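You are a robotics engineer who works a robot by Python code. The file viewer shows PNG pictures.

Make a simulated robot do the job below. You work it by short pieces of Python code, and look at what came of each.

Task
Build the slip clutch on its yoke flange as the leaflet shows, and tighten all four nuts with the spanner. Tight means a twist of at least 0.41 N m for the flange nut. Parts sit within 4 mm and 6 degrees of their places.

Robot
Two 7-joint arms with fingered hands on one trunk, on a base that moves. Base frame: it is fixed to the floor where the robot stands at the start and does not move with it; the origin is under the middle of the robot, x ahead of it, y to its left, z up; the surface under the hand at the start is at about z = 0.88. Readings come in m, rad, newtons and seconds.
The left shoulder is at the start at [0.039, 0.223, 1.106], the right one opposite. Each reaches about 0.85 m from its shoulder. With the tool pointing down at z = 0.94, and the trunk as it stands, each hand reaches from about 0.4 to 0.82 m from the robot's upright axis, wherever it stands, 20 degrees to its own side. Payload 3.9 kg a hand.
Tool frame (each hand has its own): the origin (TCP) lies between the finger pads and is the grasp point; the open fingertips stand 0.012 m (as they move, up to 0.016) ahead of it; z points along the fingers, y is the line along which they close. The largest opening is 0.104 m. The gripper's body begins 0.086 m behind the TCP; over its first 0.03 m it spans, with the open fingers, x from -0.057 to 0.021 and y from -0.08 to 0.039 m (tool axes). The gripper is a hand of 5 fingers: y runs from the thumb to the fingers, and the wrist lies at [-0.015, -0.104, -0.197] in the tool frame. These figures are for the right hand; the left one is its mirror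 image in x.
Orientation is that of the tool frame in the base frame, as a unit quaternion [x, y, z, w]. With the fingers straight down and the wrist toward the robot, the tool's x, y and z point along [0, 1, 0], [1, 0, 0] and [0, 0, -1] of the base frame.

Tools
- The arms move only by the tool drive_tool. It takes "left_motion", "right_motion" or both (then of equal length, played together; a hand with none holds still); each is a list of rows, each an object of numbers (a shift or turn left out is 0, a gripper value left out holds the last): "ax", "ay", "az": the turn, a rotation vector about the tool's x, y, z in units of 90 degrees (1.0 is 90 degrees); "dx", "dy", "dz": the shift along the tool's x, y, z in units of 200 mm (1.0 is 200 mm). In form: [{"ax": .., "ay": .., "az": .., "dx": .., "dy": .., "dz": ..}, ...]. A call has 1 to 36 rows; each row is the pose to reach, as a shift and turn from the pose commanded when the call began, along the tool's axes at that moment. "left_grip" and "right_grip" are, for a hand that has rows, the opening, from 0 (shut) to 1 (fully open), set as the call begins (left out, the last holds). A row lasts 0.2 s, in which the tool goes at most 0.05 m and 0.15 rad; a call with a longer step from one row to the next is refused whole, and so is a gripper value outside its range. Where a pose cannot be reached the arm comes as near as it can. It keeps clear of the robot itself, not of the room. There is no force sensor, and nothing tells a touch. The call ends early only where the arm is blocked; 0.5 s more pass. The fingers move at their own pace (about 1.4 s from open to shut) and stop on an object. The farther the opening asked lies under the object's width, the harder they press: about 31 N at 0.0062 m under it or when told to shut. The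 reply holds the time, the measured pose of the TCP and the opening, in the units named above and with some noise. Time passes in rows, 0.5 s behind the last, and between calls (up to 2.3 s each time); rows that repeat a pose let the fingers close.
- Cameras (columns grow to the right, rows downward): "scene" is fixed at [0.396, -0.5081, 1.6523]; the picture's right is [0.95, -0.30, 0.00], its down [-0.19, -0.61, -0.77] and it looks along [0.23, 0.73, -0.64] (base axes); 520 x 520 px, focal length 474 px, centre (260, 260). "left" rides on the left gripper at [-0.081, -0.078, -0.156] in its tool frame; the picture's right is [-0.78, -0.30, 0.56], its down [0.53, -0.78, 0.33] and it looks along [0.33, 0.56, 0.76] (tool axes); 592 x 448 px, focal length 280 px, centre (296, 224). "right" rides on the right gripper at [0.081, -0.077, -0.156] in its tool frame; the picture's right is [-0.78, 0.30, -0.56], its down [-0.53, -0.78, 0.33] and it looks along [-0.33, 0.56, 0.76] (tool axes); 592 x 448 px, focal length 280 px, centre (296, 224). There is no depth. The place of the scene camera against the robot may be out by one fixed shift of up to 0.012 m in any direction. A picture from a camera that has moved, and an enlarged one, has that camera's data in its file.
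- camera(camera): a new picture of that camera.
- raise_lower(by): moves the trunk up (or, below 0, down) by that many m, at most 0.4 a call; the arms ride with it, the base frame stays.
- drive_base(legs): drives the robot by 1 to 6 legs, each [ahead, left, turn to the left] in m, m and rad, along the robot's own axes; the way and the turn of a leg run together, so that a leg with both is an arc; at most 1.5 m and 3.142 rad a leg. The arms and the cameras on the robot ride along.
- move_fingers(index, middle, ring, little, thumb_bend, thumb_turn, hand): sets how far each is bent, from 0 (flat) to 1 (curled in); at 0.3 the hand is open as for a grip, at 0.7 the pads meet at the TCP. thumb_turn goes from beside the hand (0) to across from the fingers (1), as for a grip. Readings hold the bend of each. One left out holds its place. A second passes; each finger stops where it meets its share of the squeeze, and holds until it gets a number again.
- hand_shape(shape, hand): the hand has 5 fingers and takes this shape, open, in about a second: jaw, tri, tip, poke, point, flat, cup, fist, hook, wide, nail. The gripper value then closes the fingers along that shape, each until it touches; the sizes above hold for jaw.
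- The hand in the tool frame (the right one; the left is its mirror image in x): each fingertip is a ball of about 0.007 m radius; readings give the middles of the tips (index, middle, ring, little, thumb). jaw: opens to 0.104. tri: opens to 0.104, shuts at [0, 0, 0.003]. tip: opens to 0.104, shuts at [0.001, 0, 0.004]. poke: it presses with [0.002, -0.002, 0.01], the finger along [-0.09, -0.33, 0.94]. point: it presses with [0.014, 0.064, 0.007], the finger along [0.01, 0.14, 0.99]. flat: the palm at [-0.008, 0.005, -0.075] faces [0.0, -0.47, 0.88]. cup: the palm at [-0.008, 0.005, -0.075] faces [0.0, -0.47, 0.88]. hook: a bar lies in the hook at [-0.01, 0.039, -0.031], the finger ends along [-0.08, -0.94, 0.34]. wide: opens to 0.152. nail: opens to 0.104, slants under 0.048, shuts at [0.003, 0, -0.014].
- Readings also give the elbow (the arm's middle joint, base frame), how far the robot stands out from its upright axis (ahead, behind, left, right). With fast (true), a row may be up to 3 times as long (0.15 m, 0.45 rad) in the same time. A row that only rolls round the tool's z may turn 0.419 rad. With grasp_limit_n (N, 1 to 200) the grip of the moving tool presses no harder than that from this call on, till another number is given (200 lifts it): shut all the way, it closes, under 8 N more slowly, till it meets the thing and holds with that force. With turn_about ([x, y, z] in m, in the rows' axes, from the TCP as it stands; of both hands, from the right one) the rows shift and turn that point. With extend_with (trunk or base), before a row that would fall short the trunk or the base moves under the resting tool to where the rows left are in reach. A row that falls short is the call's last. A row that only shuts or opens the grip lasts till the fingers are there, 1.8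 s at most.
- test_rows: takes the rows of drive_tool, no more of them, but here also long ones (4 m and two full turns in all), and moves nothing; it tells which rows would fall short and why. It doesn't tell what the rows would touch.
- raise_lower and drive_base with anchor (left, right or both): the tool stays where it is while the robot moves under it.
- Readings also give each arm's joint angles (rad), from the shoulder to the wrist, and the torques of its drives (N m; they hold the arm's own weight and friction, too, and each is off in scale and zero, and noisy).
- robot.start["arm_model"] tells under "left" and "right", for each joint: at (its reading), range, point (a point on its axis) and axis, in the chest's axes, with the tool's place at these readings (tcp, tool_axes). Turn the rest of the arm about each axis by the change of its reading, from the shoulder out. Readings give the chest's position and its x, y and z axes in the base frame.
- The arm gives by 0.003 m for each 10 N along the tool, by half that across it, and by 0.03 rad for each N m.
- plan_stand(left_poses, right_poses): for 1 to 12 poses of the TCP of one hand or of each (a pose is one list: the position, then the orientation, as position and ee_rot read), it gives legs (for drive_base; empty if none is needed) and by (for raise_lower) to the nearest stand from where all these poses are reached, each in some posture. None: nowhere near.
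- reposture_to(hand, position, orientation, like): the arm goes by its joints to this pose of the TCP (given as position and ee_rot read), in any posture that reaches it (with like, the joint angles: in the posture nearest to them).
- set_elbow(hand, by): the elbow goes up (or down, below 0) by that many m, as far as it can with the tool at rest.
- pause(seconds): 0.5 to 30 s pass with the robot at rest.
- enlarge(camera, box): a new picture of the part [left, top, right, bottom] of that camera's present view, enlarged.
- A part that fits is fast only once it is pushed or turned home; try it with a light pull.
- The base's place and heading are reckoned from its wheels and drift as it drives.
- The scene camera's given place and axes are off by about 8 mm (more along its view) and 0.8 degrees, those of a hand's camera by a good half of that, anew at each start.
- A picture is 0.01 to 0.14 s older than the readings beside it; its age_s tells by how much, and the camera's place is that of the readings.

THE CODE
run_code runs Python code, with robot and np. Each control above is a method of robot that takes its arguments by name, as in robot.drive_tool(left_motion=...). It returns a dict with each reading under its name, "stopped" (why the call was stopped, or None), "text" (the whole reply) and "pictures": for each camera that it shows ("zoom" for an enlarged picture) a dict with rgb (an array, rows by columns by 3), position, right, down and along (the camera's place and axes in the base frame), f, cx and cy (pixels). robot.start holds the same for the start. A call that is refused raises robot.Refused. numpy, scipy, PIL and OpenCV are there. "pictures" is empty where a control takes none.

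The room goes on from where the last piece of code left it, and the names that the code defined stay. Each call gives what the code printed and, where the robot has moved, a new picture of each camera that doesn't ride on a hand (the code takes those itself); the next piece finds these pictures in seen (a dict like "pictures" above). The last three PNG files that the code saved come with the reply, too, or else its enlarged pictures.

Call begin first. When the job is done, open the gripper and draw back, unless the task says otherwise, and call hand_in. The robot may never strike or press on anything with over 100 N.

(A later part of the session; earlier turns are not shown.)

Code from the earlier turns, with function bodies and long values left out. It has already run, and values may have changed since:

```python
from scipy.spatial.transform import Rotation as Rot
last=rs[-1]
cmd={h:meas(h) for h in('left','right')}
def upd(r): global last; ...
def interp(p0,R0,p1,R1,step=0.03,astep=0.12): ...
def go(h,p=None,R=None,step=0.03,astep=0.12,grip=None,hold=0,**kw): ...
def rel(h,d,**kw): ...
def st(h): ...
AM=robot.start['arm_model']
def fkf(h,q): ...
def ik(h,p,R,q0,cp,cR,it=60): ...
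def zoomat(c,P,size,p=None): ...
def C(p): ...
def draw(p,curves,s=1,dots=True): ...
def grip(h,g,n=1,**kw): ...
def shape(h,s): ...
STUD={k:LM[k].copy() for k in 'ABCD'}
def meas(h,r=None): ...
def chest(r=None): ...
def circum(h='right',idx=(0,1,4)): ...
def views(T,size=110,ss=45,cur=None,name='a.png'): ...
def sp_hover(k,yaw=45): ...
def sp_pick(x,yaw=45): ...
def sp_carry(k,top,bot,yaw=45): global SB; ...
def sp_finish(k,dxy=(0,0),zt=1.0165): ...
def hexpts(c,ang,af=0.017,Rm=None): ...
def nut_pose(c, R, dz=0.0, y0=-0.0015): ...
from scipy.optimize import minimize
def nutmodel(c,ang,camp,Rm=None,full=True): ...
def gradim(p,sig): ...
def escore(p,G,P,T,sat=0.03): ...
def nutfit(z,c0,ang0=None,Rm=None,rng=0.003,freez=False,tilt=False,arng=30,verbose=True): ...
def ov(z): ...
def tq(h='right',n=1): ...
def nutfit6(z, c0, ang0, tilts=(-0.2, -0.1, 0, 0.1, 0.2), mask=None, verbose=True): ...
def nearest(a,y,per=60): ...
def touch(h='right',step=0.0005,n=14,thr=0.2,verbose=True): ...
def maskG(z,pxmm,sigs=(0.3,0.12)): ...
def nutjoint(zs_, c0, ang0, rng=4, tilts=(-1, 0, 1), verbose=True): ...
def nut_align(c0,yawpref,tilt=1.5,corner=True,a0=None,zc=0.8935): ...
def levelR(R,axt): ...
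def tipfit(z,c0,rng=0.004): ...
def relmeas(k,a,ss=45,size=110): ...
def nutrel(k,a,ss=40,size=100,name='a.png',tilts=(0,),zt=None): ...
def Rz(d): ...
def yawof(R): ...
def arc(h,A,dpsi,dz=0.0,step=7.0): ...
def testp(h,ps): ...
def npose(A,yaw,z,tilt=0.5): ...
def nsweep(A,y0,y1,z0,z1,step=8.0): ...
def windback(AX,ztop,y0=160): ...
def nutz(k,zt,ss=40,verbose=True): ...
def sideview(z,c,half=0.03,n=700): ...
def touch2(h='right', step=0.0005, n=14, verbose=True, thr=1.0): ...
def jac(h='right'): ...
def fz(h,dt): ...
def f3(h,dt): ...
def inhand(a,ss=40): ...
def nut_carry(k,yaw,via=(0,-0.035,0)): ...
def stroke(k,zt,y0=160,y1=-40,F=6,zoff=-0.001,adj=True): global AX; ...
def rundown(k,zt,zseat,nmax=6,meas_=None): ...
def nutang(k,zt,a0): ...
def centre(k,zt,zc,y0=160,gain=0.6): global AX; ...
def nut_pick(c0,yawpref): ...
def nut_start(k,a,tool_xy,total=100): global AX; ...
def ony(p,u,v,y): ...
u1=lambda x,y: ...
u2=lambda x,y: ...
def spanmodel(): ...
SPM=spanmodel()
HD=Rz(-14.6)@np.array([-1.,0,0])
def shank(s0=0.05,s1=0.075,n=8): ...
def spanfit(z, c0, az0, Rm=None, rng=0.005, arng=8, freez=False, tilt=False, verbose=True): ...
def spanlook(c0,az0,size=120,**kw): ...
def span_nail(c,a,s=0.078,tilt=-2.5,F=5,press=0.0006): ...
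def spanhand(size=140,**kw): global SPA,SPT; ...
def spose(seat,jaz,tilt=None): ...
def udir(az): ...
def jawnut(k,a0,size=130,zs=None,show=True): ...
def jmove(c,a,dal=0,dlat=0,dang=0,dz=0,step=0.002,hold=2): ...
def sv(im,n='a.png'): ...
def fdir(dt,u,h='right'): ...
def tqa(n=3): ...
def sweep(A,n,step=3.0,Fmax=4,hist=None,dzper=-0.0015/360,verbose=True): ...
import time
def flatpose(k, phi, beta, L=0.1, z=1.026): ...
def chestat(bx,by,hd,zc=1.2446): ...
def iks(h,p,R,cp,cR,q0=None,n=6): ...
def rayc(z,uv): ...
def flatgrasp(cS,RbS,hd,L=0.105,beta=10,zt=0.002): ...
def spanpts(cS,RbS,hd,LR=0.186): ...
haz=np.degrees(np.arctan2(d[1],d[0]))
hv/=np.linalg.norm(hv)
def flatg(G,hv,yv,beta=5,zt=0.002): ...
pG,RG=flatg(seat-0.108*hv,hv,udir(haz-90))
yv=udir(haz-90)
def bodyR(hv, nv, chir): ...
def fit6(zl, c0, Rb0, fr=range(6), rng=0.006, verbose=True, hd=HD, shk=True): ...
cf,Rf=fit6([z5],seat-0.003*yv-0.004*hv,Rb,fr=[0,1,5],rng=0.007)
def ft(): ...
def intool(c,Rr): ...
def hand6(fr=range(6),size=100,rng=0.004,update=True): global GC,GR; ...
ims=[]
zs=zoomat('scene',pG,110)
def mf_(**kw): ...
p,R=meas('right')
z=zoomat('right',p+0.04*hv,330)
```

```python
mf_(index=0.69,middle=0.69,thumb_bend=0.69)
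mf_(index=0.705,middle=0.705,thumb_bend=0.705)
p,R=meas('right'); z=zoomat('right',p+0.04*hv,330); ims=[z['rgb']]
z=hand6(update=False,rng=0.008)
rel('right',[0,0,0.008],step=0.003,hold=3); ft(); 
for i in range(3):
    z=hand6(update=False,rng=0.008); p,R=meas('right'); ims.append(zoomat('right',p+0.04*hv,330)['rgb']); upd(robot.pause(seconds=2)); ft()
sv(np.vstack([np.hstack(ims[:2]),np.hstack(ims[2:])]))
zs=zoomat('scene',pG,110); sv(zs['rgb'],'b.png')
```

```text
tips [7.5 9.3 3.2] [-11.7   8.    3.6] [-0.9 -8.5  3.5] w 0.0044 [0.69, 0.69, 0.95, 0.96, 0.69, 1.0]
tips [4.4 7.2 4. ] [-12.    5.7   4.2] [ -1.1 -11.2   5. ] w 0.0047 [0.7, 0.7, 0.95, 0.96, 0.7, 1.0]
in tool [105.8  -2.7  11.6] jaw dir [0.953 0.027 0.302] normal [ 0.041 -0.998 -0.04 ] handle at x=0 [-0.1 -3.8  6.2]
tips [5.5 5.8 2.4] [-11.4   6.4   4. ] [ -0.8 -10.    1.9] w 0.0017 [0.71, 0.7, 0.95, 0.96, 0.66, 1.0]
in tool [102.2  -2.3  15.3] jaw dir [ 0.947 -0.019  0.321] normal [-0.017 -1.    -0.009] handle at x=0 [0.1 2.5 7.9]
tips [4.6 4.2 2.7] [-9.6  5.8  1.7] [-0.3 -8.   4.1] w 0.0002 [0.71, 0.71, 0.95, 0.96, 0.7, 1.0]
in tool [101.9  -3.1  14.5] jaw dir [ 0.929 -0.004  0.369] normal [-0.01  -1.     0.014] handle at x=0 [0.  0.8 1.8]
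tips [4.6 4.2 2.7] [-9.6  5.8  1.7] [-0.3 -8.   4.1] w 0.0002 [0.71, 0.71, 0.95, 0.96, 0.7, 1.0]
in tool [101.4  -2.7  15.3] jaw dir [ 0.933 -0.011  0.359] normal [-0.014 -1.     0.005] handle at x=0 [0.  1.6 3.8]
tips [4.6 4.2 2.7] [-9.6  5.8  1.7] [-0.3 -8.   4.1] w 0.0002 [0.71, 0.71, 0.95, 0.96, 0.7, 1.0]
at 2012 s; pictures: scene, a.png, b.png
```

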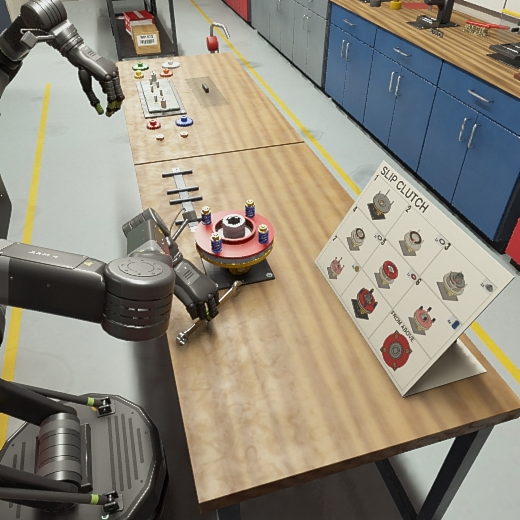

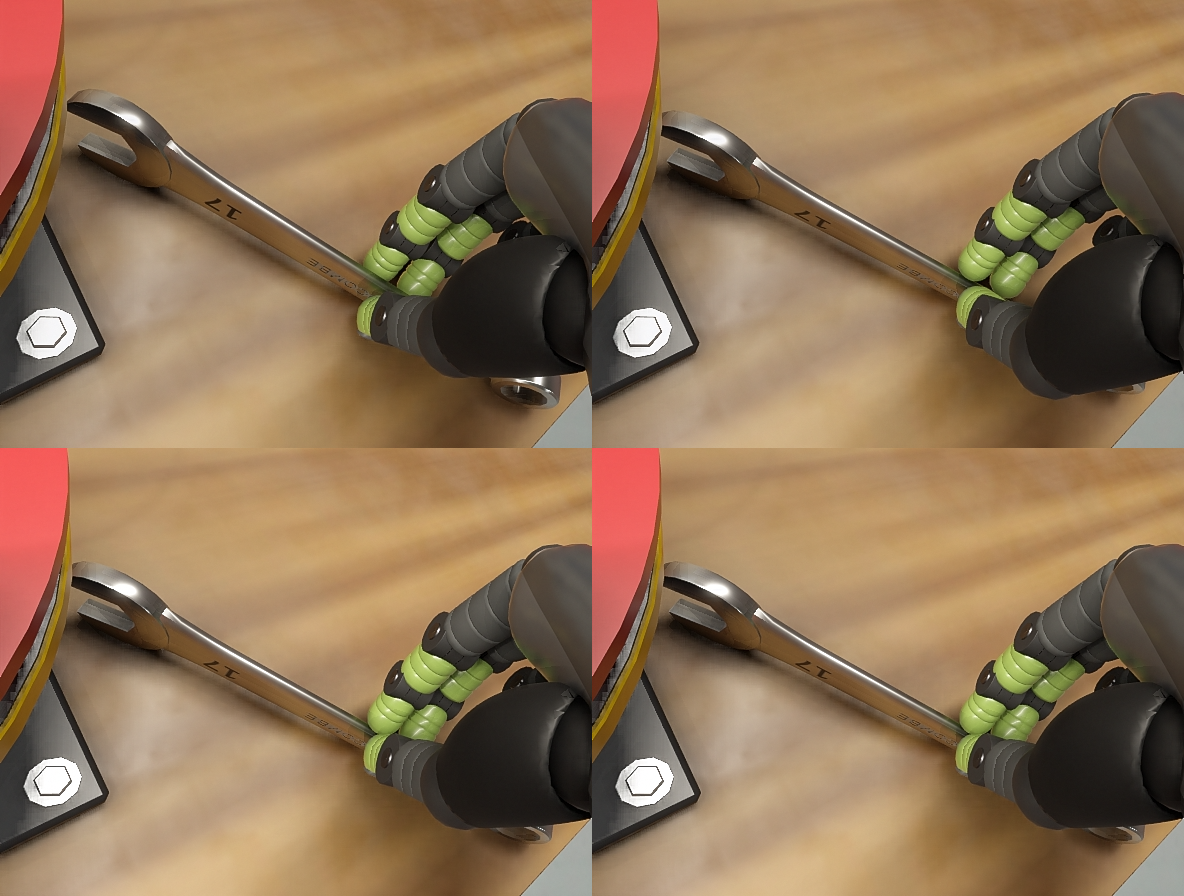

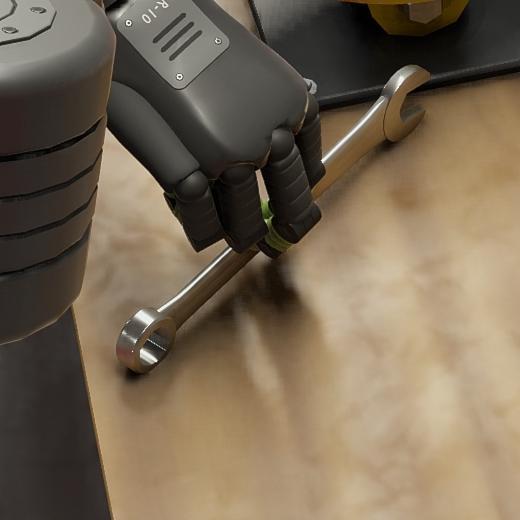

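```python
shape('right','tri'); grip('right',0.3,2,grasp_limit_n=8); ft()
rel('right',[0,0,0.008],hold=1)
rel('right',0.022*udir(haz),step=0.008,hold=2); st('right')
def standfit(c0,az0,rng=0.008):
    # spanner on its edge on the bench, marked face to the left of the head direction: free shift along/across and azimuth
    best=None
    z=zoomat('right',c0,110); p=C(z); px=p['f']/np.linalg.norm(p['position']-c0)/1000
    def pose(x):
        az=az0+x[2]*2; h=udir(az)+[0,0,0.0055/0.186]; h/=np.linalg.norm(h); n=udir(az+90); n=Rot.from_rotvec(h*np.radians(x[3]*3)).apply(n)
        Rb,_=bodyR(h,n,1); return np.r_[c0[:2],0.9005]+udir(az0)*x[0]/1000+udir(az0+90)*x[1]/1000,Rb,az
    def sc(x,G): c,Rb,_=pose(x); return escore(p,G,SPM[0]@Rb.T+c,SPM[1]@Rb.T)
    G=gradim(z,max(1,0.4*px)); g=np.arange(-rng,rng+1e-9,0.0007)*1000
    x=np.array(max([(sc([a,b,0,0],G),a,b,0,0) for a in g for b in g])[1:],float)
    for sg in (0.35,0.14):
        G=gradim(z,max(0.8,sg*px)); s=minimize(lambda y:-sc(y,G),x,method='Nelder-Mead',options=dict(initial_simplex=np.vstack([x,x+np.eye(4)*sg*1.5]),xatol=0.005,fatol=1e-5)); x=s.x
    c,Rb,az=pose(x); z['ov']=SPM[0]@Rb.T+c; print('stand',c.round(4),'az',round(az,1),'roll',round(x[3]*3,1),'score',round(-s.fun,2)); return c,Rb,az,z
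c1,Rb1,az1,z=standfit(cf,haz); sv(ov(z))
p,R=meas('right'); z=zoomat('right',p+0.02*hv,330); sv(draw(z,spanpts(c1,Rb1,HD)),'b.png')
zs=zoomat('scene',[0.52,0.23,0.96],170); sv(draw(zs,spanpts(c1+0.006*yv,Rb1,HD)),'c.png')
```

```text
tips [ 8.2 23.2  3.6] [-8.5 22.5  4.3] [ -0.1 -24.    2.7] w 0.033 [0.58, 0.58, 0.95, 0.96, 0.57, 1.0]
right p [0.5088 0.1994 0.9169] err mm [-0.9 -1.4 -0.9] deg [0.06 0.21 0.11] w 0.033 q [ 1.44  0.46 -1.84  1.9   0.86 -1.74  2.5 ] t 2015.5
stand [0.5749 0.2551 0.9005] az 35.7 roll -0.2 score 0.4
at 2016 s; pictures: scene, a.png, b.png, c.png
```

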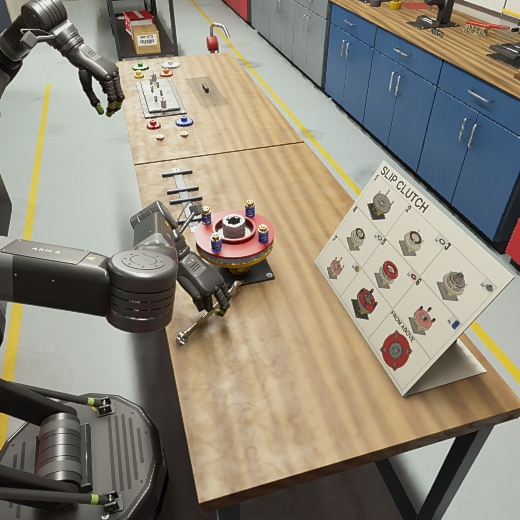

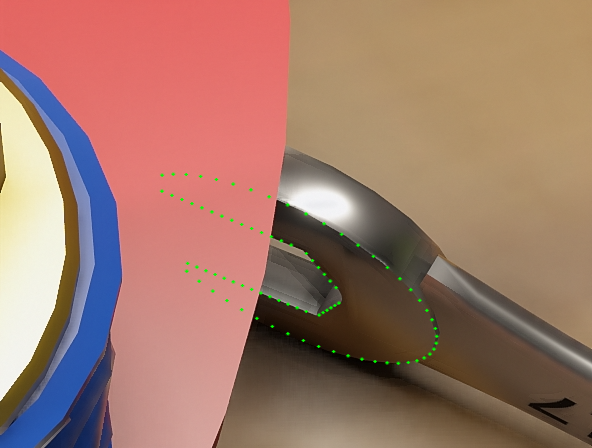

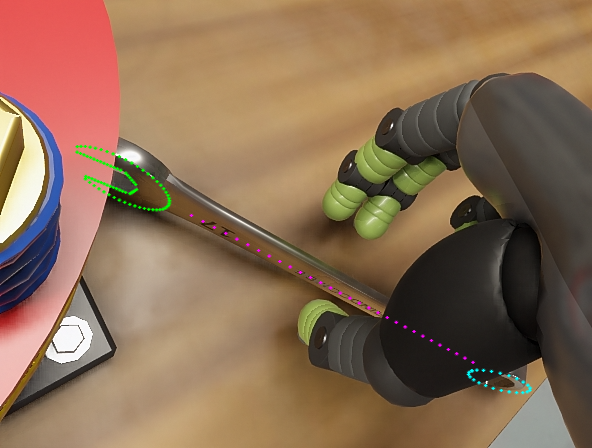

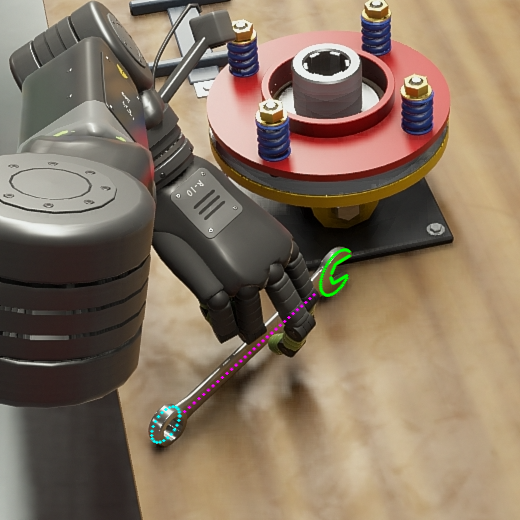

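```python
haz=37.0; hv=udir(haz)+[0,0,0.0055/0.186]; hv/=np.linalg.norm(hv); yv=udir(haz-90); seat=c1+0.003*yv
pG,RG=flatg(seat-0.083*hv,hv,yv,beta=4,zt=0.0005); print(pG)
go('right',pG+[0,0,0.008],RG,step=0.005,hold=1); go('right',pG,RG,step=0.003,hold=3); st('right')
zz=np.mean([ (upd(robot.pause(seconds=0.5)),meas('right')[0])[1] for i in range(4)],0); print(zz-pG)
grip('right',0.12,2); ft()
p,R=meas('right'); ims=[zoomat('right',p+0.01*hv,160)['rgb']]
grip('right',0.0,3,grasp_limit_n=7); ft(); ims.append(zoomat('right',p+0.01*hv,160)['rgb'])
rel('right',[0,0,0.010],step=0.003,hold=3); ft(); p,R=meas('right'); ims.append(zoomat('right',p+0.01*hv,160)['rgb'])
for i in range(3): upd(robot.pause(seconds=2)); ft()
ims.append(zoomat('right',p+0.01*hv,160)['rgb'])
sv(np.vstack([np.hstack(ims[:2]),np.hstack(ims[2:])]))
zs=zoomat('scene',pG,110); sv(zs['rgb'],'b.png')
```

```text
[0.5104 0.2027 0.8985]
right p [0.5101 0.2037 0.8969] err mm [-0.3  1.  -1.6] deg [ 0.03  0.03 -0.24] w 0.033 q [ 1.41  0.43 -1.87  1.85  0.83 -1.7   2.48] t 2017.9
[-0.0002  0.0009 -0.0014]
tips [ 9.8 14.   3.6] [-9.1 12.4  4. ] [ -0.9 -14.4   3. ] w 0.011 [0.64, 0.65, 0.95, 0.96, 0.66, 1.0]
tips [9.  7.  5.1] [-9.2  7.1  4. ] [-0.3 -8.8  3. ] w 0.0 [0.69, 0.7, 0.99, 1.0, 0.69, 1.0]
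tips [9.  6.  3.3] [-9.2  7.1  4. ] [-0.3 -8.8  3. ] w 0.0 [0.69, 0.7, 1.0, 1.0, 0.69, 1.0]
tips [9.6 6.9 5.2] [-9.2  7.1  4. ] [-0.3 -8.8  3. ] w 0.0004 [0.69, 0.7, 1.0, 1.0, 0.69, 1.0]
tips [8.9 6.5 3.6] [-9.2  7.1  4. ] [-0.3 -8.8  3. ] w 0.0009 [0.7, 0.7, 1.0, 1.0, 0.69, 1.0]
tips [8.9 6.5 3.6] [-9.2  7.1  4. ] [-0.3 -8.8  3. ] w 0.0009 [0.7, 0.7, 1.0, 1.0, 0.69, 1.0]
at 2030 s; pictures: scene, a.png, b.png
```

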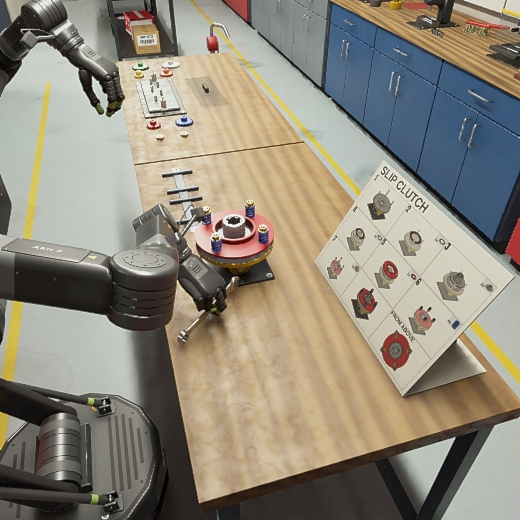

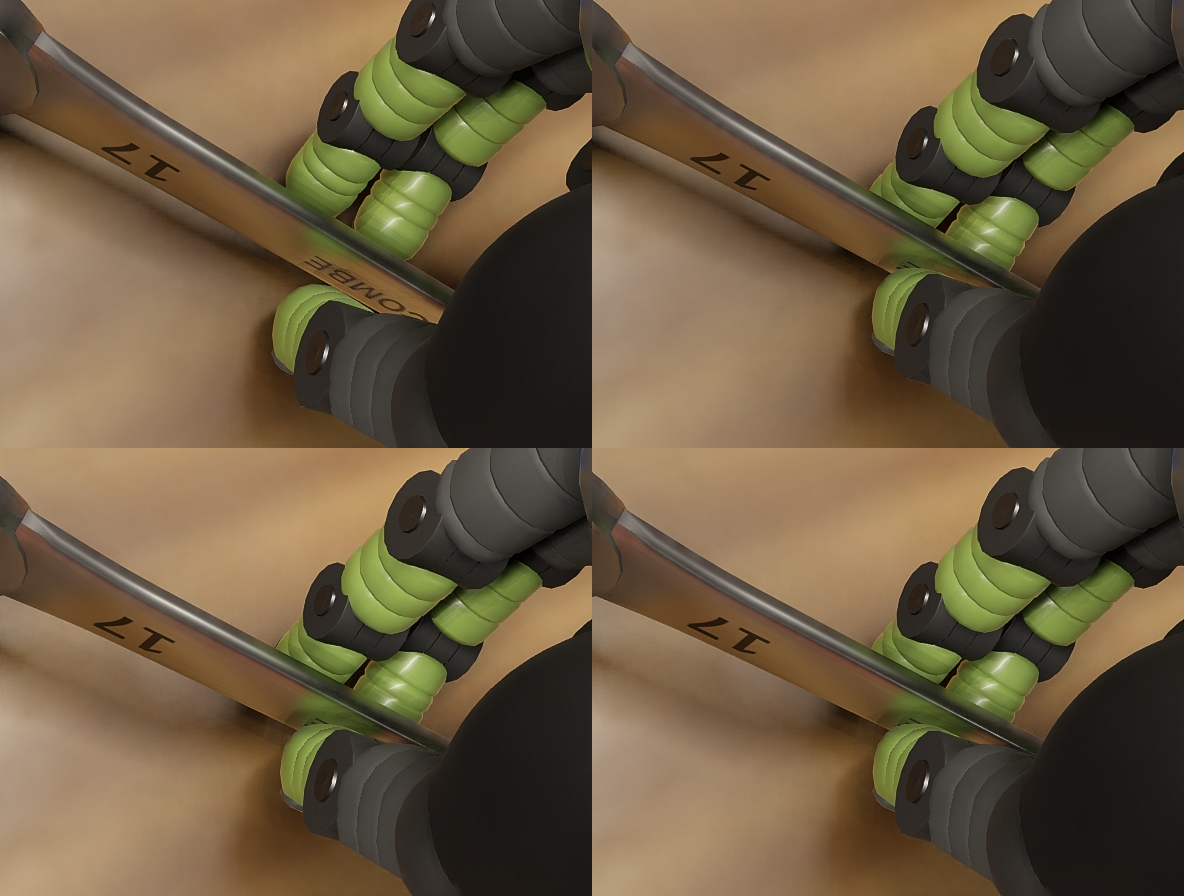

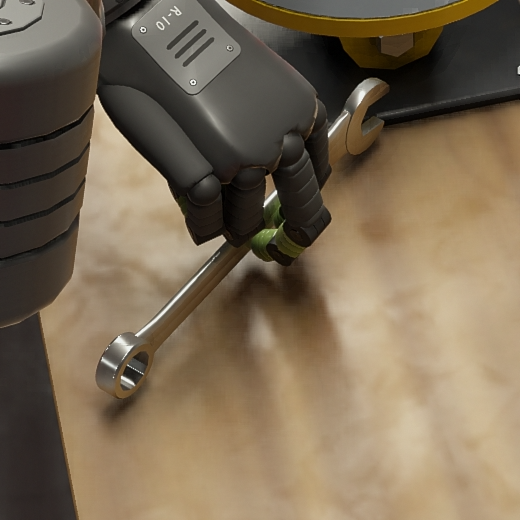

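```python
p,R=meas('right'); GC,GR=intool(c1+[0,0,0.010],Rb1)
rel('right',[0.0,-0.05,0.002],step=0.008,hold=1)
go('right',[0.53,0.10,cmd['right'][0][2]],Rz(25)@cmd['right'][1],step=0.008,astep=0.05,hold=2); st('right'); ft()
z=hand6(rng=0.01); z=hand6(rng=0.003); sv(ov(z))
def pitch():
    pass
grip('right',0.0,3,grasp_limit_n=12); ft()
for i in range(4):
    z=hand6(rng=0.004,update=False); upd(robot.pause(seconds=2)); ft()
sv(ov(z),'b.png')
```

```text
right p [0.5306 0.0985 0.9115] err mm [ 0.6 -1.5  1. ] deg [-0.21  0.22  0.07] w 0.0014 q [ 1.55  0.86 -2.    2.01  0.66 -1.25  1.96] t 2034.8
tips [8.9 6.5 3.6] [-9.2  7.1  4. ] [ 1.4 -9.1  3.2] w 0.0014 [0.69, 0.7, 1.0, 1.0, 0.69, 1.0]
in tool [82.2 -5.8  8.1] jaw dir [ 0.91  -0.     0.414] normal [ 0.013 -1.    -0.028] handle at x=0 [-0.  -3.4 -6.1]
in tool [83.  -8.4  2.2] jaw dir [ 0.928 -0.035  0.371] normal [-0.021 -0.999 -0.041] handle at x=0 [ 0.1 -3.2 -8.2]
tips [8.9 6.5 3.6] [-8.1  6.1  3.8] [ 0.5 -8.   3.2] w 0.0003 [0.69, 0.7, 1.0, 1.0, 0.69, 1.0]
in tool [82.6 -8.7  3.2] jaw dir [ 0.918 -0.041  0.394] normal [-0.028 -0.999 -0.04 ] handle at x=0 [ 0.1 -2.9 -9.2]
tips [8.9 6.5 3.6] [-8.1  6.1  3.8] [ 0.5 -8.   3.2] w 0.0003 [0.69, 0.7, 1.0, 1.0, 0.69, 1.0]
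in tool [82.6 -8.3  4.2] jaw dir [ 0.922 -0.039  0.386] normal [-0.023 -0.999 -0.044] handle at x=0 [ 0.1 -2.9 -7.4]
tips [8.9 6.5 3.6] [-8.1  6.1  3.8] [ 0.1 -7.9  2.7] w 0.0011 [0.69, 0.7, 1.0, 1.0, 0.69, 1.0]
in tool [82.8 -8.   3.8] jaw dir [ 0.924 -0.039  0.379] normal [-0.019 -0.998 -0.055] handle at x=0 [ 0.1 -2.8 -7.2]
tips [8.9 6.5 3.6] [-8.1  6.1  3.8] [ 0.1 -7.9  2.7] w 0.0011 [0.69, 0.7, 1.0, 1.0, 0.69, 1.0]
in tool [82.8 -8.7  2.3] jaw dir [ 0.926 -0.042  0.375] normal [-0.026 -0.999 -0.047] handle at x=0 [ 0.1 -3.  -8.4]
tips [8.9 6.5 3.6] [-8.1  7.3  3.4] [ 1.2 -9.2  2.7] w 0.0004 [0.69, 0.7, 1.0, 1.0, 0.69, 1.0]
at 2044 s; pictures: scene, a.png, b.png
```

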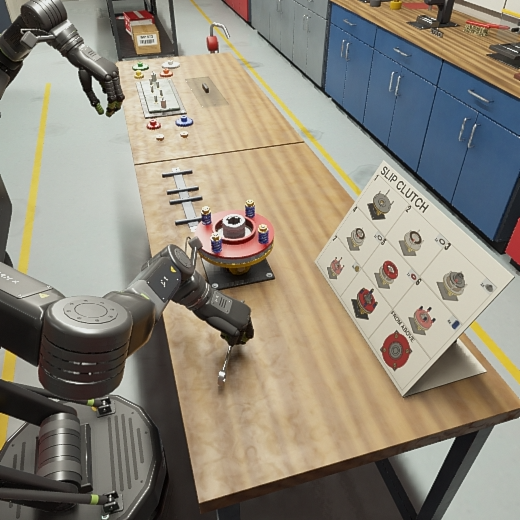

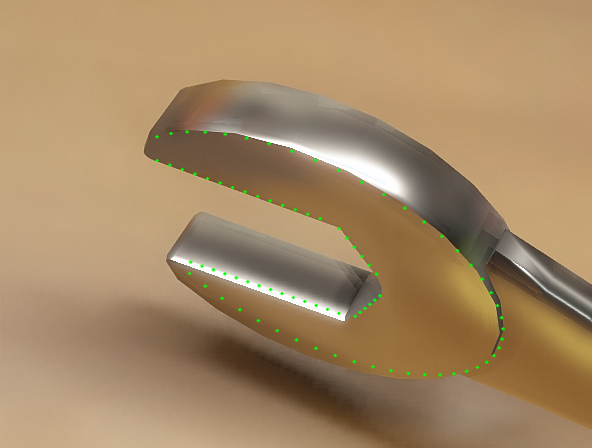

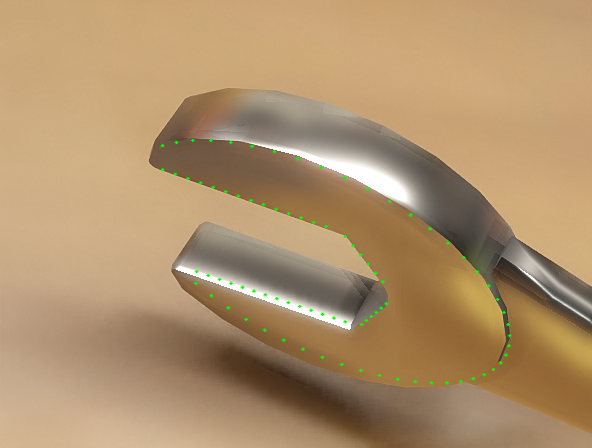

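```python
def gpose(x,y0=-0.001):
    # x: L mm, depth mm, pitch deg (head towards the thumb), beta deg, roll deg
    pt,b,ro=np.radians(x[2:5]); h=np.array([np.cos(pt)*np.cos(b),-np.sin(pt),np.cos(pt)*np.sin(b)])
    n=np.array([0,-1.,0]); n-=h*(n@h); n/=np.linalg.norm(n); n=Rot.from_rotvec(h*ro).apply(n)
    Rb,_=bodyR(h,n,1); return np.array([0,y0,x[1]/1000])+h*x[0]/1000+0.003*n,Rb
GX=np.array([83,0,3,5,4.])
def fitgrip(z=None,wide=False,update=True,verbose=True,size=100,mask=None):
    global GX,GC,GR
    p,R=meas('right'); z=z or zoomat('right',p+R@gpose(GX)[0],size); cam_=C(z); px=cam_['f']/0.185/1000
    P0,T0=SPM
    if mask is not None: P0,T0=P0[mask],T0[mask]
    def sc(x,G):
        c,Rb=gpose(x); Rr=R@Rb; return escore(cam_,G,P0@Rr.T+p+R@c,T0@Rr.T)-0.002*(x[1]/2)**2
    G=gradim(z,max(1,0.4*px)); G2=gradim(z,max(0.8,0.14*px)); out=[]
    for ro in (GX[4]+np.array([-6,0,6]) if wide else [GX[4]]):
        w=2 if wide else 1
        cand=[(sc([GX[0]+dl,GX[1],GX[2]+dp,GX[3]+db,ro],G),GX[0]+dl,GX[1],GX[2]+dp,GX[3]+db,ro) for dl in np.arange(-2*w,2.1*w,1) for dp in np.arange(-2*w,2.1*w,0.5) for db in np.arange(-2*w,2.1*w,2)]
        x=np.array(max(cand)[1:])
        for Gk,sg in ((G,1.0),(G2,0.4)):
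            s=minimize(lambda y:-sc(y,Gk),x,method='Nelder-Mead',options=dict(initial_simplex=np.vstack([x,x+np.diag([0.5,1,0.4,1,2])*sg]),xatol=0.01,fatol=1e-5)); x=s.x
        out.append((-s.fun,tuple(x)))
    scv,x=max(out); x=np.array(x); c,Rb=gpose(x); z['ov']=SPM[0]@(R@Rb).T+p+R@c
    if verbose: print('grip L,depth,pitch,beta,roll',x.round(1),'seat',(c*1000).round(1),'score',round(scv,2))
    if update: GX=x; GC,GR=c,Rb
    return z
z=fitgrip(wide=True); z=fitgrip(wide=True); sv(ov(z))
b=[tqa(3)]
for i in range(26):
    rel('right',[0,0,-0.001 if i>8 else -0.0013],hold=1); F=fz('right',tq()-np.mean(b[-3:],0)); print(cmd['right'][0][2].round(4),meas('right')[0][2].round(4),round(F,1),end=' | ')
    if F<0.6: b.append(tq())
    if F>8: break
print(); ft(); z=fitgrip(wide=True,update=False); sv(ov(z),'b.png')
```

```text
grip L,depth,pitch,beta,roll [83.5  0.   0.6  6.   4.7] seat [83.  -4.9  8.5] score 0.69
grip L,depth,pitch,beta,roll [83.5  0.6  0.6  5.7  4.7] seat [83.  -4.9  8.7] score 0.69
0.9092 0.9108 0.2 | 0.9079 0.9078 -0.2 | 0.9066 0.9061 -0.2 | 0.9053 0.9048 -0.1 | 0.904 0.9044 -0.1 | 0.9027 0.9044 0.2 | 0.9014 0.901 0.3 | 0.9001 0.8984 -0.2 | 0.8988 0.8976 0.3 | 0.8978 0.8975 0.3 | 0.8968 0.8978 0.8 | 0.8958 0.8975 3.7 | 0.8948 0.8973 3.9 | 0.8938 0.8964 6.5 | 0.8928 0.8959 7.5 | 0.8918 0.8951 8.3 | 
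tips [9.  5.2 3.6] [-9.6  6.1  3. ] [-0.6 -9.5  2.8] w 0.0009 [0.7, 0.7, 1.0, 1.0, 0.69, 1.0]
grip L,depth,pitch,beta,roll [81.1 -1.9  2.   4.4  0.9] seat [80.7 -6.8  4.3] score 0.74
at 2054 s; pictures: scene, a.png, b.png
```

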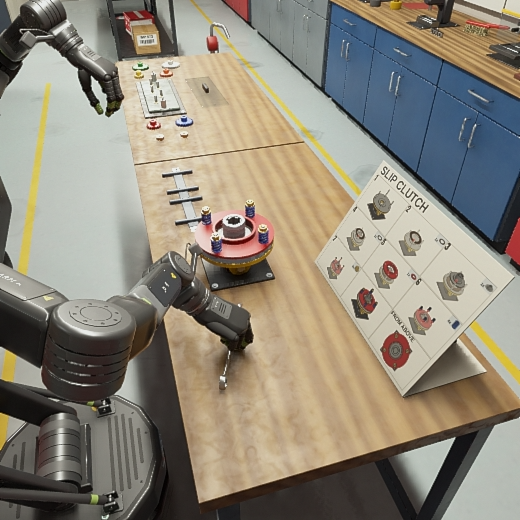

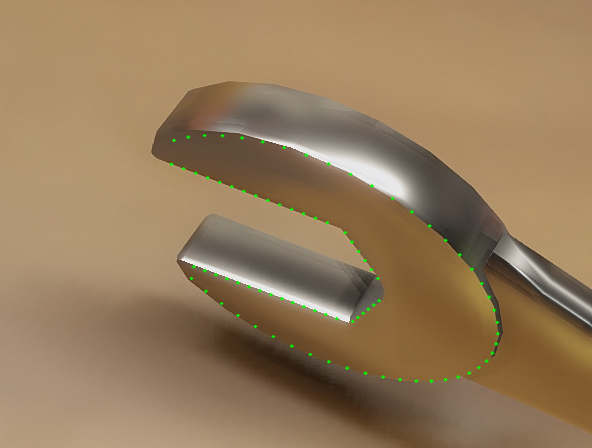

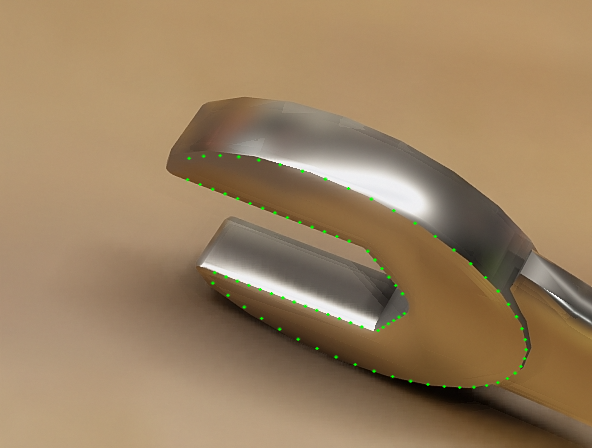

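```python
rel('right',[0,0,0.008],step=0.002,hold=1); ft()
rel('right',[0,0,0.010],step=0.003,hold=3); ft()
z=fitgrip(wide=True); z=fitgrip(wide=True); sv(ov(z))
p,R=meas('right'); sv(zoomat('right',p+0.01*R[:,0],130)['rgb'],'b.png')
```

```text
tips [10.5  4.2  4.7] [-8.6  6.6  4. ] [ 1.  -8.6  3.5] w 0.0005 [0.7, 0.7, 1.0, 1.0, 0.69, 1.0]
tips [10.5  4.2  4.7] [-9.6  7.   4.4] [ 0.2 -9.   3.3] w 0.0004 [0.7, 0.7, 1.0, 1.0, 0.69, 1.0]
grip L,depth,pitch,beta,roll [82.8 -4.   3.6  3.3  3.2] seat [82.4 -9.2  0.5] score 0.7
grip L,depth,pitch,beta,roll [82.8 -4.   3.6  3.2  3.3] seat [82.4 -9.3  0.5] score 0.71
at 2057 s; pictures: scene, a.png, b.png
```

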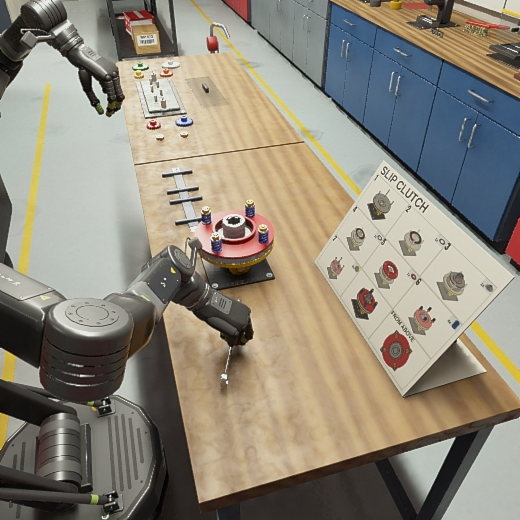

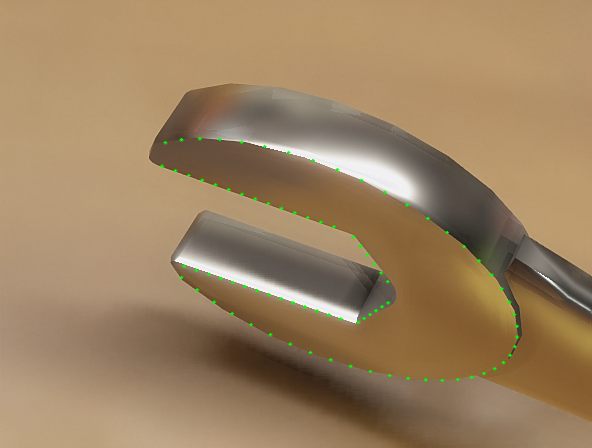

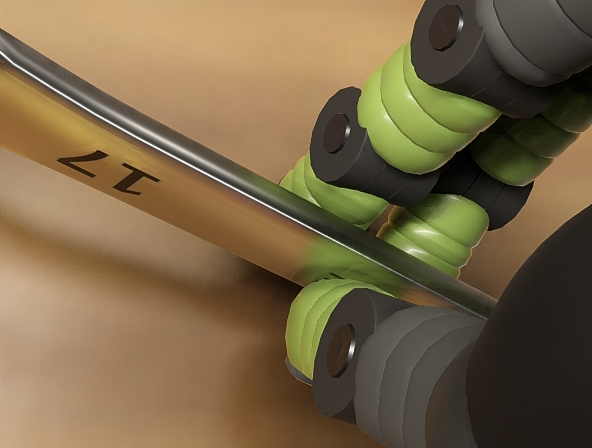

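```python
go('right',np.r_[cmd['right'][0][:2],0.9005],step=0.004,hold=2)
b=[tqa(3)]
for i in range(16):
    rel('right',[0,0,-0.0006],hold=1); F=fz('right',tq()-np.mean(b[-3:],0)); print(cmd['right'][0][2].round(4),meas('right')[0][2].round(4),round(F,1),end=' | ')
    if F<0.6: b.append(tq())
    if F>2.0: break
print(); ft(); z=fitgrip(wide=True,update=False); sv(ov(z),'b.png')
zs=zoomat('scene',cmd['right'][0],110); sv(zs['rgb'])
```

```text
0.8999 0.9013 0.3 | 0.8993 0.9003 -0.2 | 0.8987 0.8969 0.3 | 0.8981 0.8972 -0.3 | 0.8975 0.8975 0.3 | 0.8969 0.8974 0.2 | 0.8963 0.8967 1.0 | 0.8957 0.8966 2.8 | 
tips [9.6 6.  3.4] [-9.6  7.   4.4] [ 1.3 -9.4  2.7] w 0.001 [0.7, 0.7, 1.0, 1.0, 0.69, 1.0]
grip L,depth,pitch,beta,roll [81.5  0.9  3.1  4.7  2.1] seat [80.9 -8.4  7.4] score 0.73
at 2063 s; pictures: scene, b.png, a.png
```

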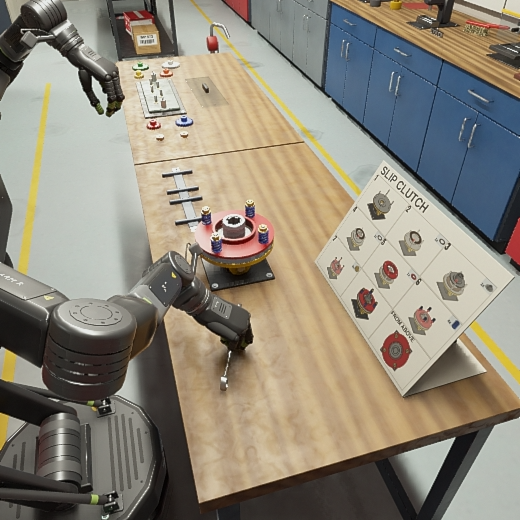

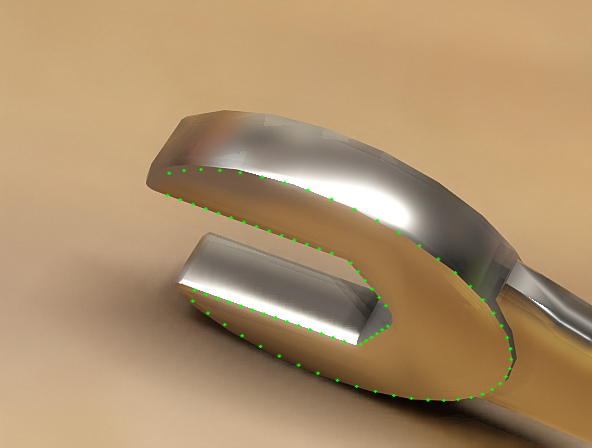

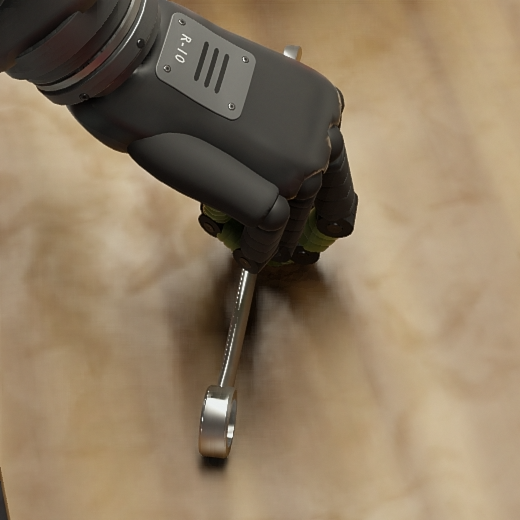

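```python
rel('right',[0,0,0.012],step=0.003,hold=1); ft()
lo,hi=np.array(AM['right']['range']).T
def cover(k,phis,bs,zc=1.2446,beta=5,L=0.083):
    cp,cR=chestat(*bs,zc=zc); q=np.array([1.0,0.8,-1.3,1.6,0.0,-0.5,0.5]); s=''; qs=[]
    q=iks('right',*flatpose(k,phis[0],beta,L),cp,cR,q,n=6)
    for ph in phis:
        if q is None: s+='.'; continue
        q2,ok=ik('right',*flatpose(k,ph,beta,L),q,cp,cR,it=60); s+='#' if ok else '.'
        if ok: q=q2; qs.append(q)
    return s,qs
t0_=time.time()
for bs in ((0.0626,0.328,0),(0.15,0.25,0),(0.2,0.22,0),(0.15,0.2,20),(0.2,0.22,20),(0.2,0.22,40),(0.15,0.15,40),(0.22,0.25,55),(0.25,0.28,40)):
    sD,qD=cover('D',np.arange(190,281,10),bs); sC,qC=cover('C',np.arange(200,311,10),bs)
    print(bs,'D190..280',sD,'C200..310',sC, qD[-1].round(2) if qD else None, qC[-1].round(2) if qC else None)
print(time.time()-t0_)
```

```text
tips [9.5 5.1 3. ] [-9.6  7.   4.4] [ 1.3 -9.4  2.7] w 0.001 [0.7, 0.7, 1.0, 1.0, 0.69, 1.0]
(0.0626, 0.328, 0) D190..280 #######... C200..310 ###......... [ 1.49  0.16 -2.08  0.44 -0.54  2.01 -2.41] [ 1.29  0.19 -0.98  0.36  1.81 -1.91  1.18]
(0.15, 0.25, 0) D190..280 #########. C200..310 #####....... [ 1.48  0.04 -1.91  0.67 -0.75  2.01 -2.39] [ 1.26  0.11 -1.07  0.54  1.84 -2.01  1.15]
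(0.2, 0.22, 0) D190..280 ########## C200..310 ######...... [ 1.48 -0.03 -1.87  0.77 -0.81  2.01 -2.38] [ 1.27  0.09 -1.23  0.65  1.96 -2.01  1.13]
(0.15, 0.2, 20) D190..280 ########## C200..310 #######..... [ 1.38  0.41 -1.59  0.97 -0.96  2.01 -2.2 ] [ 1.41  0.34 -1.66  0.53 -0.84  2.01 -2.26]
(0.2, 0.22, 20) D190..280 .......... C200..310 ########.... None [ 1.4   0.44 -1.64  0.79 -0.9   2.01 -2.26]
(0.2, 0.22, 40) D190..280 .......... C200..310 ###########. None [ 1.63  0.61 -2.24  0.85 -0.75  2.01 -2.75]
(0.15, 0.15, 40) D190..280 .......... C200..310 #########... None [ 1.58  0.47 -2.48  0.52 -0.31  2.01 -2.65]
(0.22, 0.25, 55) D190..280 .......... C200..310 ########.... None [-0.91  2.53 -0.59  1.65 -2.86 -1.4  -0.02]
(0.25, 0.28, 40) D190..280 .......... C200..310 ######...... None [-0.81  2.51 -0.38  1.85 -2.86 -1.18  0.24]
2.5880134105682373
at 2064 s; pictures: scene
```

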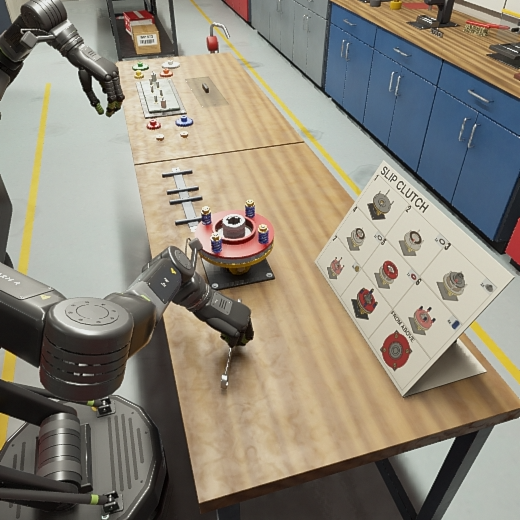

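```python
def Rup(zaz):
    return np.column_stack([udir(zaz-90),[0,0,-1.],udir(zaz)])
def follow(ps,q=None,cpR=None,h='right'):
    cp,cR=cpR or chest(); q=np.array(last[h+'_joint angles']) if q is None else q; out=[]
    for p,R in ps:
        q,ok=ik(h,p,R,q,cp,cR,it=60); out.append((q,ok))
    return out
p0,R0=cmd['right']; p1=np.array([0.55,0.09,0.96]); p2=np.array([0.56,0.09,0.99])
for zaz in (110,90,70):
    ps=interp(p0,R0,p1,R0,0.02,0.1)+interp(p1,R0,p2,Rup(zaz),0.02,0.1); o=follow(ps); print(zaz,testp('right',ps),o[-1],o[len(o)//2])
qn=o[-1][0]
def cover2(k,phis,bs,q,zc=1.2446):
    cpR=chestat(*bs,zc=zc); p,R=flatpose(k,phis[0],5,0.083)
    ps=interp(p+[-0.05,-0.15,0.0],Rup(70),p,R,0.03,0.1); q=follow(ps,q,cpR)[-1][0]
    o=follow([flatpose(k,ph,5,0.083) for ph in phis],q,cpR); return ''.join('#' if k else '.' for _,k in o),o[0][0].round(2),o[-1][0].round(2)
for bs in ((0.0626,0.5,0),(0.0626,0.65,0),(0.15,0.6,0),(0.15,0.75,0),(0.2,0.7,0),(0.2,0.85,0),(0.2,0.8,-20),(0.15,0.7,-20)):
    print(bs,'A 140..50',*cover2('A',np.arange(140,49,-10),bs,qn)); print('      B 100..0',*cover2('B',np.arange(100,-1,-10),bs,qn))
```

```text
110 every row is in reach (array([ 1.3249,  0.7318, -1.5979,  0.8123,  2.4465, -1.6159,  1.1924]), True) (array([ 1.5889,  0.8972, -1.7713,  1.5037,  1.7273, -1.1933,  1.4017]), True)
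90 every row is in reach (array([ 1.276 ,  0.9895, -1.5675,  1.2412,  2.4701, -1.1964,  1.4848]), True) (array([ 1.5819,  0.9722, -1.7704,  1.6379,  1.6072, -1.0927,  1.6204]), True)
70 every row is in reach (array([ 1.2298,  1.1695, -1.5673,  1.5842,  2.3821, -0.7669,  1.7994]), True) (array([ 1.5599,  1.0374, -1.7628,  1.7439,  1.4943, -1.0065,  1.8513]), True)
(0.0626, 0.5, 0) A 140..50 ###....... [ 0.14  0.22 -0.35  2.33  0.52 -1.44  3.  ] [ 0.32 -0.4  -0.18  2.09 -0.69 -1.59  3.  ]
      B 100..0 ........... [ 0.31 -0.4  -0.18  1.82 -0.28 -1.24  3.  ] [ 0.99 -0.4  -0.02  1.56 -1.35 -2.01  3.  ]
(0.0626, 0.65, 0) A 140..50 #####..... [-0.01  0.92 -0.12  2.3   1.1  -0.98  3.  ] [ 0.39 -0.4   0.12  2.09 -0.65 -1.52  3.  ]
      B 100..0 ..######... [ 1.83  0.64 -2.57  1.9   2.86  0.78  2.45] [ 1.24 -0.25 -0.08  0.33  2.3   1.82  1.79]
(0.15, 0.6, 0) A 140..50 .......... [ 2.08  1.74 -2.57  2.51  1.27 -0.4   3.  ] [ 2.55  2.57 -2.57  2.51  0.99 -0.97  3.  ]
      B 100..0 #.......... [ 0.08 -0.37 -0.19  2.2  -0.33 -1.38  3.  ] [ 0.77 -0.4   0.04  1.92 -1.42 -2.01  3.  ]
(0.15, 0.75, 0) A 140..50 ##........ [ 0.74  1.86 -1.38  2.35  2.36 -0.16  1.94] [-0.93  2.57 -0.19  2.51  2.86  1.36  3.  ]
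      B 100..0 ###.......# [ 0.13  0.03  0.13  2.26  0.19 -1.48  3.  ] [ 1.55 -0.25  2.48  0.44 -0.23  1.4   1.9 ]
(0.2, 0.7, 0) A 140..50 .......### [ 0.61  1.88 -1.41  2.51  2.2   0.03  2.01] [ 0.23  0.06 -0.61  2.22  2.33  2.01  0.89]
      B 100..0 ..######### [ 1.77  1.04 -2.57  2.45  2.86  1.1   2.04] [ 0.93 -0.16 -0.18  0.91  2.21  2.    1.54]
(0.2, 0.85, 0) A 140..50 ####...... [ 1.03  2.07 -1.7   2.15  2.81 -0.55  1.36] [-0.82  2.57 -0.42  2.51  2.86  1.28  3.  ]
      B 100..0 #.......... [-0.67  2.31 -0.21  2.31  2.73  0.74  2.56] [-0.87  2.57 -0.41  1.91  2.86  0.77  3.  ]
(0.2, 0.8, -20) A 140..50 #######... [ 1.15  1.53 -1.55  2.14  2.15 -0.53  2.09] [ 0.14 -0.4  -0.02  2.25 -0.5  -1.43  3.  ]
      B 100..0 ###........ [ 0.24  0.13 -0.13  2.12  0.37 -1.43  3.  ] [ 0.75 -0.4   0.4   1.74 -0.83 -1.47  3.  ]
(0.15, 0.7, -20) A 140..50 ######.... [ 1.36  1.23 -1.77  2.24  1.42 -0.39  2.95] [ 0.11 -0.4  -0.19  2.19 -0.51 -1.39  3.  ]
      B 100..0 ...#####... [ 1.9   0.38 -2.57  1.95  2.86  0.7   2.49] [ 1.26 -0.4  -0.76  0.32  2.86  1.71  1.79]
at 2064 s; pictures: scene
```

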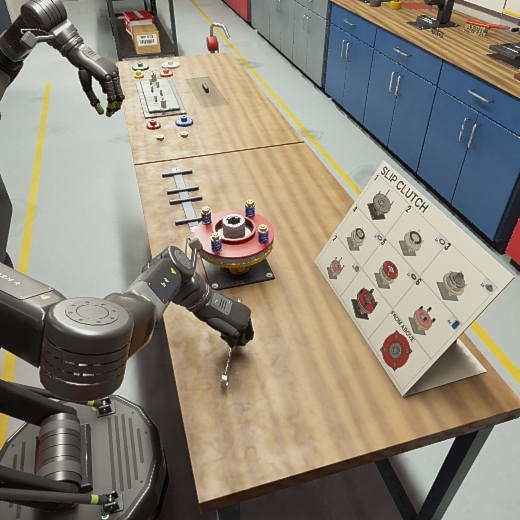

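```python
def ikn(h,p,R,q0,cp,cR,qp,w,it=40):
    # IK with a pull towards qp (weights w)
    p=cR.T@(np.array(p)-cp); R=cR.T@R; q=np.array(q0,float); lo,hi=np.array(AM[h]['range']).T
    for i in range(it):
        a,b,J=fkf(h,q); e=np.r_[p-a,0.3*Rot.from_matrix(R@b.T).as_rotvec()]; J=J*np.array([1,1,1,.3,.3,.3])[:,None]
        A=np.vstack([J,np.diag(w)*0.01]); bb=np.r_[e,0.01*w*(qp-q)]
        dq=np.linalg.solve(A.T@A+1e-5*np.eye(7),A.T@bb); q=np.clip(q+dq*min(1,0.3/(np.abs(dq).max()+1e-9)),lo,hi)
        if np.abs(dq).max()<1e-3: break
    return q,np.linalg.norm(e)<2e-3
def scan(k,phis,bs,zc=1.2446,q6s=-1):
    cp,cR=chestat(*bs,zc=zc); qp=np.array([1.2,0.8,-1.4,1.3,2.2,q6s*1.0,1.6]); w=np.array([.3,.1,.3,0,1,0,.5]); q=qp.copy(); Q=[]; ok_=[]
    for ph in phis:
        q,ok=ikn('right',*flatpose(k,ph,5,0.083),q,cp,cR,qp,w); Q.append(q); ok_.append(ok)
    Q=np.array(Q); m=np.minimum(Q-lo,hi-Q).min(1)*np.array(ok_)-1*(~np.array(ok_))
    return m,Q
t0_=time.time(); out={}
for k,phis,q6s in (('A',np.arange(60,131,17.5),1),('A',np.arange(110,181,17.5),-1),('B',np.arange(20,91,17.5),1),('D',np.arange(180,251,17.5),-1),('D',np.arange(125,196,17.5),-1),('C',np.arange(205,276,17.5),-1)):
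    rs__=[]
    for bx in (-0.15,-0.05,0.05,0.15,0.22):
        for by in STUD[k][1]+np.array([-0.15,0,0.15,0.3,0.45]):
            for hd in (-40,-20,0,20,40):
                m,Q=scan(k,phis,(bx,by,hd),q6s=q6s); rs__.append((m.min(),bx,round(by,2),hd,Q[0].round(1),Q[-1].round(1)))
    rs__.sort(key=lambda t:-t[0]); print(k,phis[[0,-1]],round(time.time()-t0_))
    for r in rs__[:5]: print('   ',round(r[0],2),*r[1:])
```

```text
A [ 60. 130.] 13
    0.01 0.05 0.26 40 [ 0.9 -0.3 -0.4  1.   2.3  2.   1.5] [ 0.3  0.2 -0.6  2.2  2.8  1.6  0.7]
    -1.0 -0.15 0.26 -40 [ 0.8 -0.4 -0.9  0.4  2.3  1.8  1.2] [ 0.2 -0.4 -0.6  1.2  2.9  1.3 -0.6]
    -1.0 -0.15 0.26 -20 [ 1.2 -0.4 -0.5  0.1  2.3  1.6  1.5] [ 2.6 -0.4 -2.6  1.4  2.4  1.2 -1.6]
    -1.0 -0.15 0.26 0 [ 1.2 -0.4 -0.4  0.3  2.3  1.5  1.4] [ 0.7 -0.4 -0.2  1.1  2.9  1.  -0.2]
    -1.0 -0.15 0.26 20 [ 1.3 -0.4 -0.2  0.1  2.3  1.4  1.6] [-1.2 -0.4 -2.6  0.   1.3 -2.  -3. ]
A [110. 180.] 26
    0.26 -0.05 0.86 20 [ 0.2  2.  -0.9  2.   2.6  0.3  2.4] [ 0.4  1.5 -0.7  0.7  2.6 -1.7  1.1]
    0.22 0.05 0.86 20 [ 0.7  2.1 -1.5  2.3  2.5  0.3  2.3] [ 2.1  2.  -2.1  1.2  2.3 -1.7  1.3]
    0.08 -0.05 0.71 40 [ 0.3  2.1 -1.3  2.4  2.8  0.8  2.3] [ 1.9  2.3 -2.   1.5  2.3 -1.4  1.5]
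    0.04 -0.05 0.86 40 [ 1.1  2.3 -1.9  2.1  2.4  0.1  2.4] [ 2.   2.1 -1.9  0.8  2.2 -1.9  1.2]
    0.04 -0.15 0.71 40 [-0.1  2.1 -0.9  2.1  2.8  0.6  2.5] [ 2.2  2.  -2.2  1.1  2.3 -1.5  1.5]
B [20. 90.] 42
    0.0 0.05 0.56 40 [0.8 0.3 0.  1.1 2.3 2.  1.4] [0.1 0.3 0.1 2.2 2.8 1.6 0.6]
    -1.0 -0.15 0.26 -40 [ 1.1 -0.4 -0.6  0.   2.3  1.9  1.6] [ 1.8 -0.4 -2.6  0.5  1.8 -0.2 -0.5]
    -1.0 -0.15 0.26 -20 [ 1.1 -0.3 -0.7  0.3  2.3  1.8  1.5] [ 1.1 -0.4 -0.3  0.3  2.3  1.1  1. ]
    -1.0 -0.15 0.26 0 [ 1.3 -0.4 -0.6  0.   2.3  1.6  1.6] [ 1.3 -0.4 -0.1  0.   2.3  1.   1.2]
    -1.0 -0.15 0.26 20 [ 1.2 -0.3 -0.5  0.3  2.3  1.7  1.6] [ 1.2 -0.3  0.   0.3  2.3  1.   1. ]
D [180. 250.] 53
    0.19 0.22 0.15 -20 [ 2.  -0.2 -2.3  2.1  2.5  0.3  2.4] [ 1.3 -0.2 -1.5  1.   2.2 -1.8  1.3]
    0.15 0.05 0.45 40 [ 1.6  2.4 -2.   2.2  2.3 -0.8  1.7] [ 1.2  1.6 -1.6  1.3  2.3 -1.9  0.8]
    0.15 0.15 0.15 0 [ 2.   0.1 -2.4  2.1  2.6  0.4  2.4] [ 1.3  0.1 -1.4  1.   2.2 -1.7  1.4]
    0.12 0.22 0.15 0 [ 2.1 -0.1 -2.4  2.3  2.7  0.7  2.4] [ 1.2  0.3 -1.5  1.4  2.2 -1.6  1.5]
    0.11 0.22 0.3 -20 [ 1.9  0.4 -2.3  2.3  2.3  0.   2.1] [ 1.3  0.1 -1.5  1.2  2.1 -1.9  1.2]
D [125. 195.] 64
    0.19 0.15 0.75 0 [ 1.1  2.  -1.7  2.2  2.3 -0.2  2.1] [ 0.9  1.4 -1.1  1.1  2.4 -1.8  1. ]
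    0.17 0.22 0.75 0 [ 1.3  2.2 -1.9  2.3  2.3 -0.3  1.9] [ 1.3  1.6 -1.7  1.3  2.5 -1.7  0.9]
    0.15 -0.05 0.6 40 [ 0.9  2.2 -1.7  2.3  2.4  0.3  2.3] [ 2.   2.1 -2.   1.3  2.3 -1.7  1.3]
    0.1 0.05 0.45 -40 [ 2.1 -0.3 -2.5  1.8  2.8  0.4  2.7] [ 1.3 -0.1 -1.4  0.7  2.2 -1.6  1.4]
    0.07 0.05 0.75 20 [ 1.3  2.2 -1.9  2.1  2.3 -0.2  2.1] [ 2.2  1.7 -2.5  0.9  2.4 -1.9  0.9]
C [205. 275.] 77
    0.04 0.22 0.3 40 [ 1.4  1.9 -1.9  2.3  2.3 -0.7  1.7] [ 1.1  1.2 -1.3  1.4  2.2 -2.   1. ]
    -1.0 -0.15 0.15 -40 [ 1.3 -0.4 -1.4  0.   2.2 -1.6  1.4] [ 1.6 -0.4 -1.3  0.   2.1 -2.   0.9]
    -1.0 -0.15 0.15 -20 [ 1.3 -0.3 -1.3  0.3  2.2 -1.5  1.5] [ 1.6 -0.3 -1.3  0.3  2.1 -1.9  1. ]
    -1.0 -0.15 0.15 0 [ 1.4 -0.1 -1.3  0.1  2.2 -1.6  1.4] [ 1.7 -0.1 -1.4  0.1  2.1 -2.   0.8]
    -1.0 -0.15 0.15 20 [ 1.4  0.2 -1.2  0.1  2.2 -1.6  1.4] [ 1.7  0.2 -1.5  0.1  2.1 -2.   0.7]
at 2064 s; pictures: none, as the robot has not moved
```

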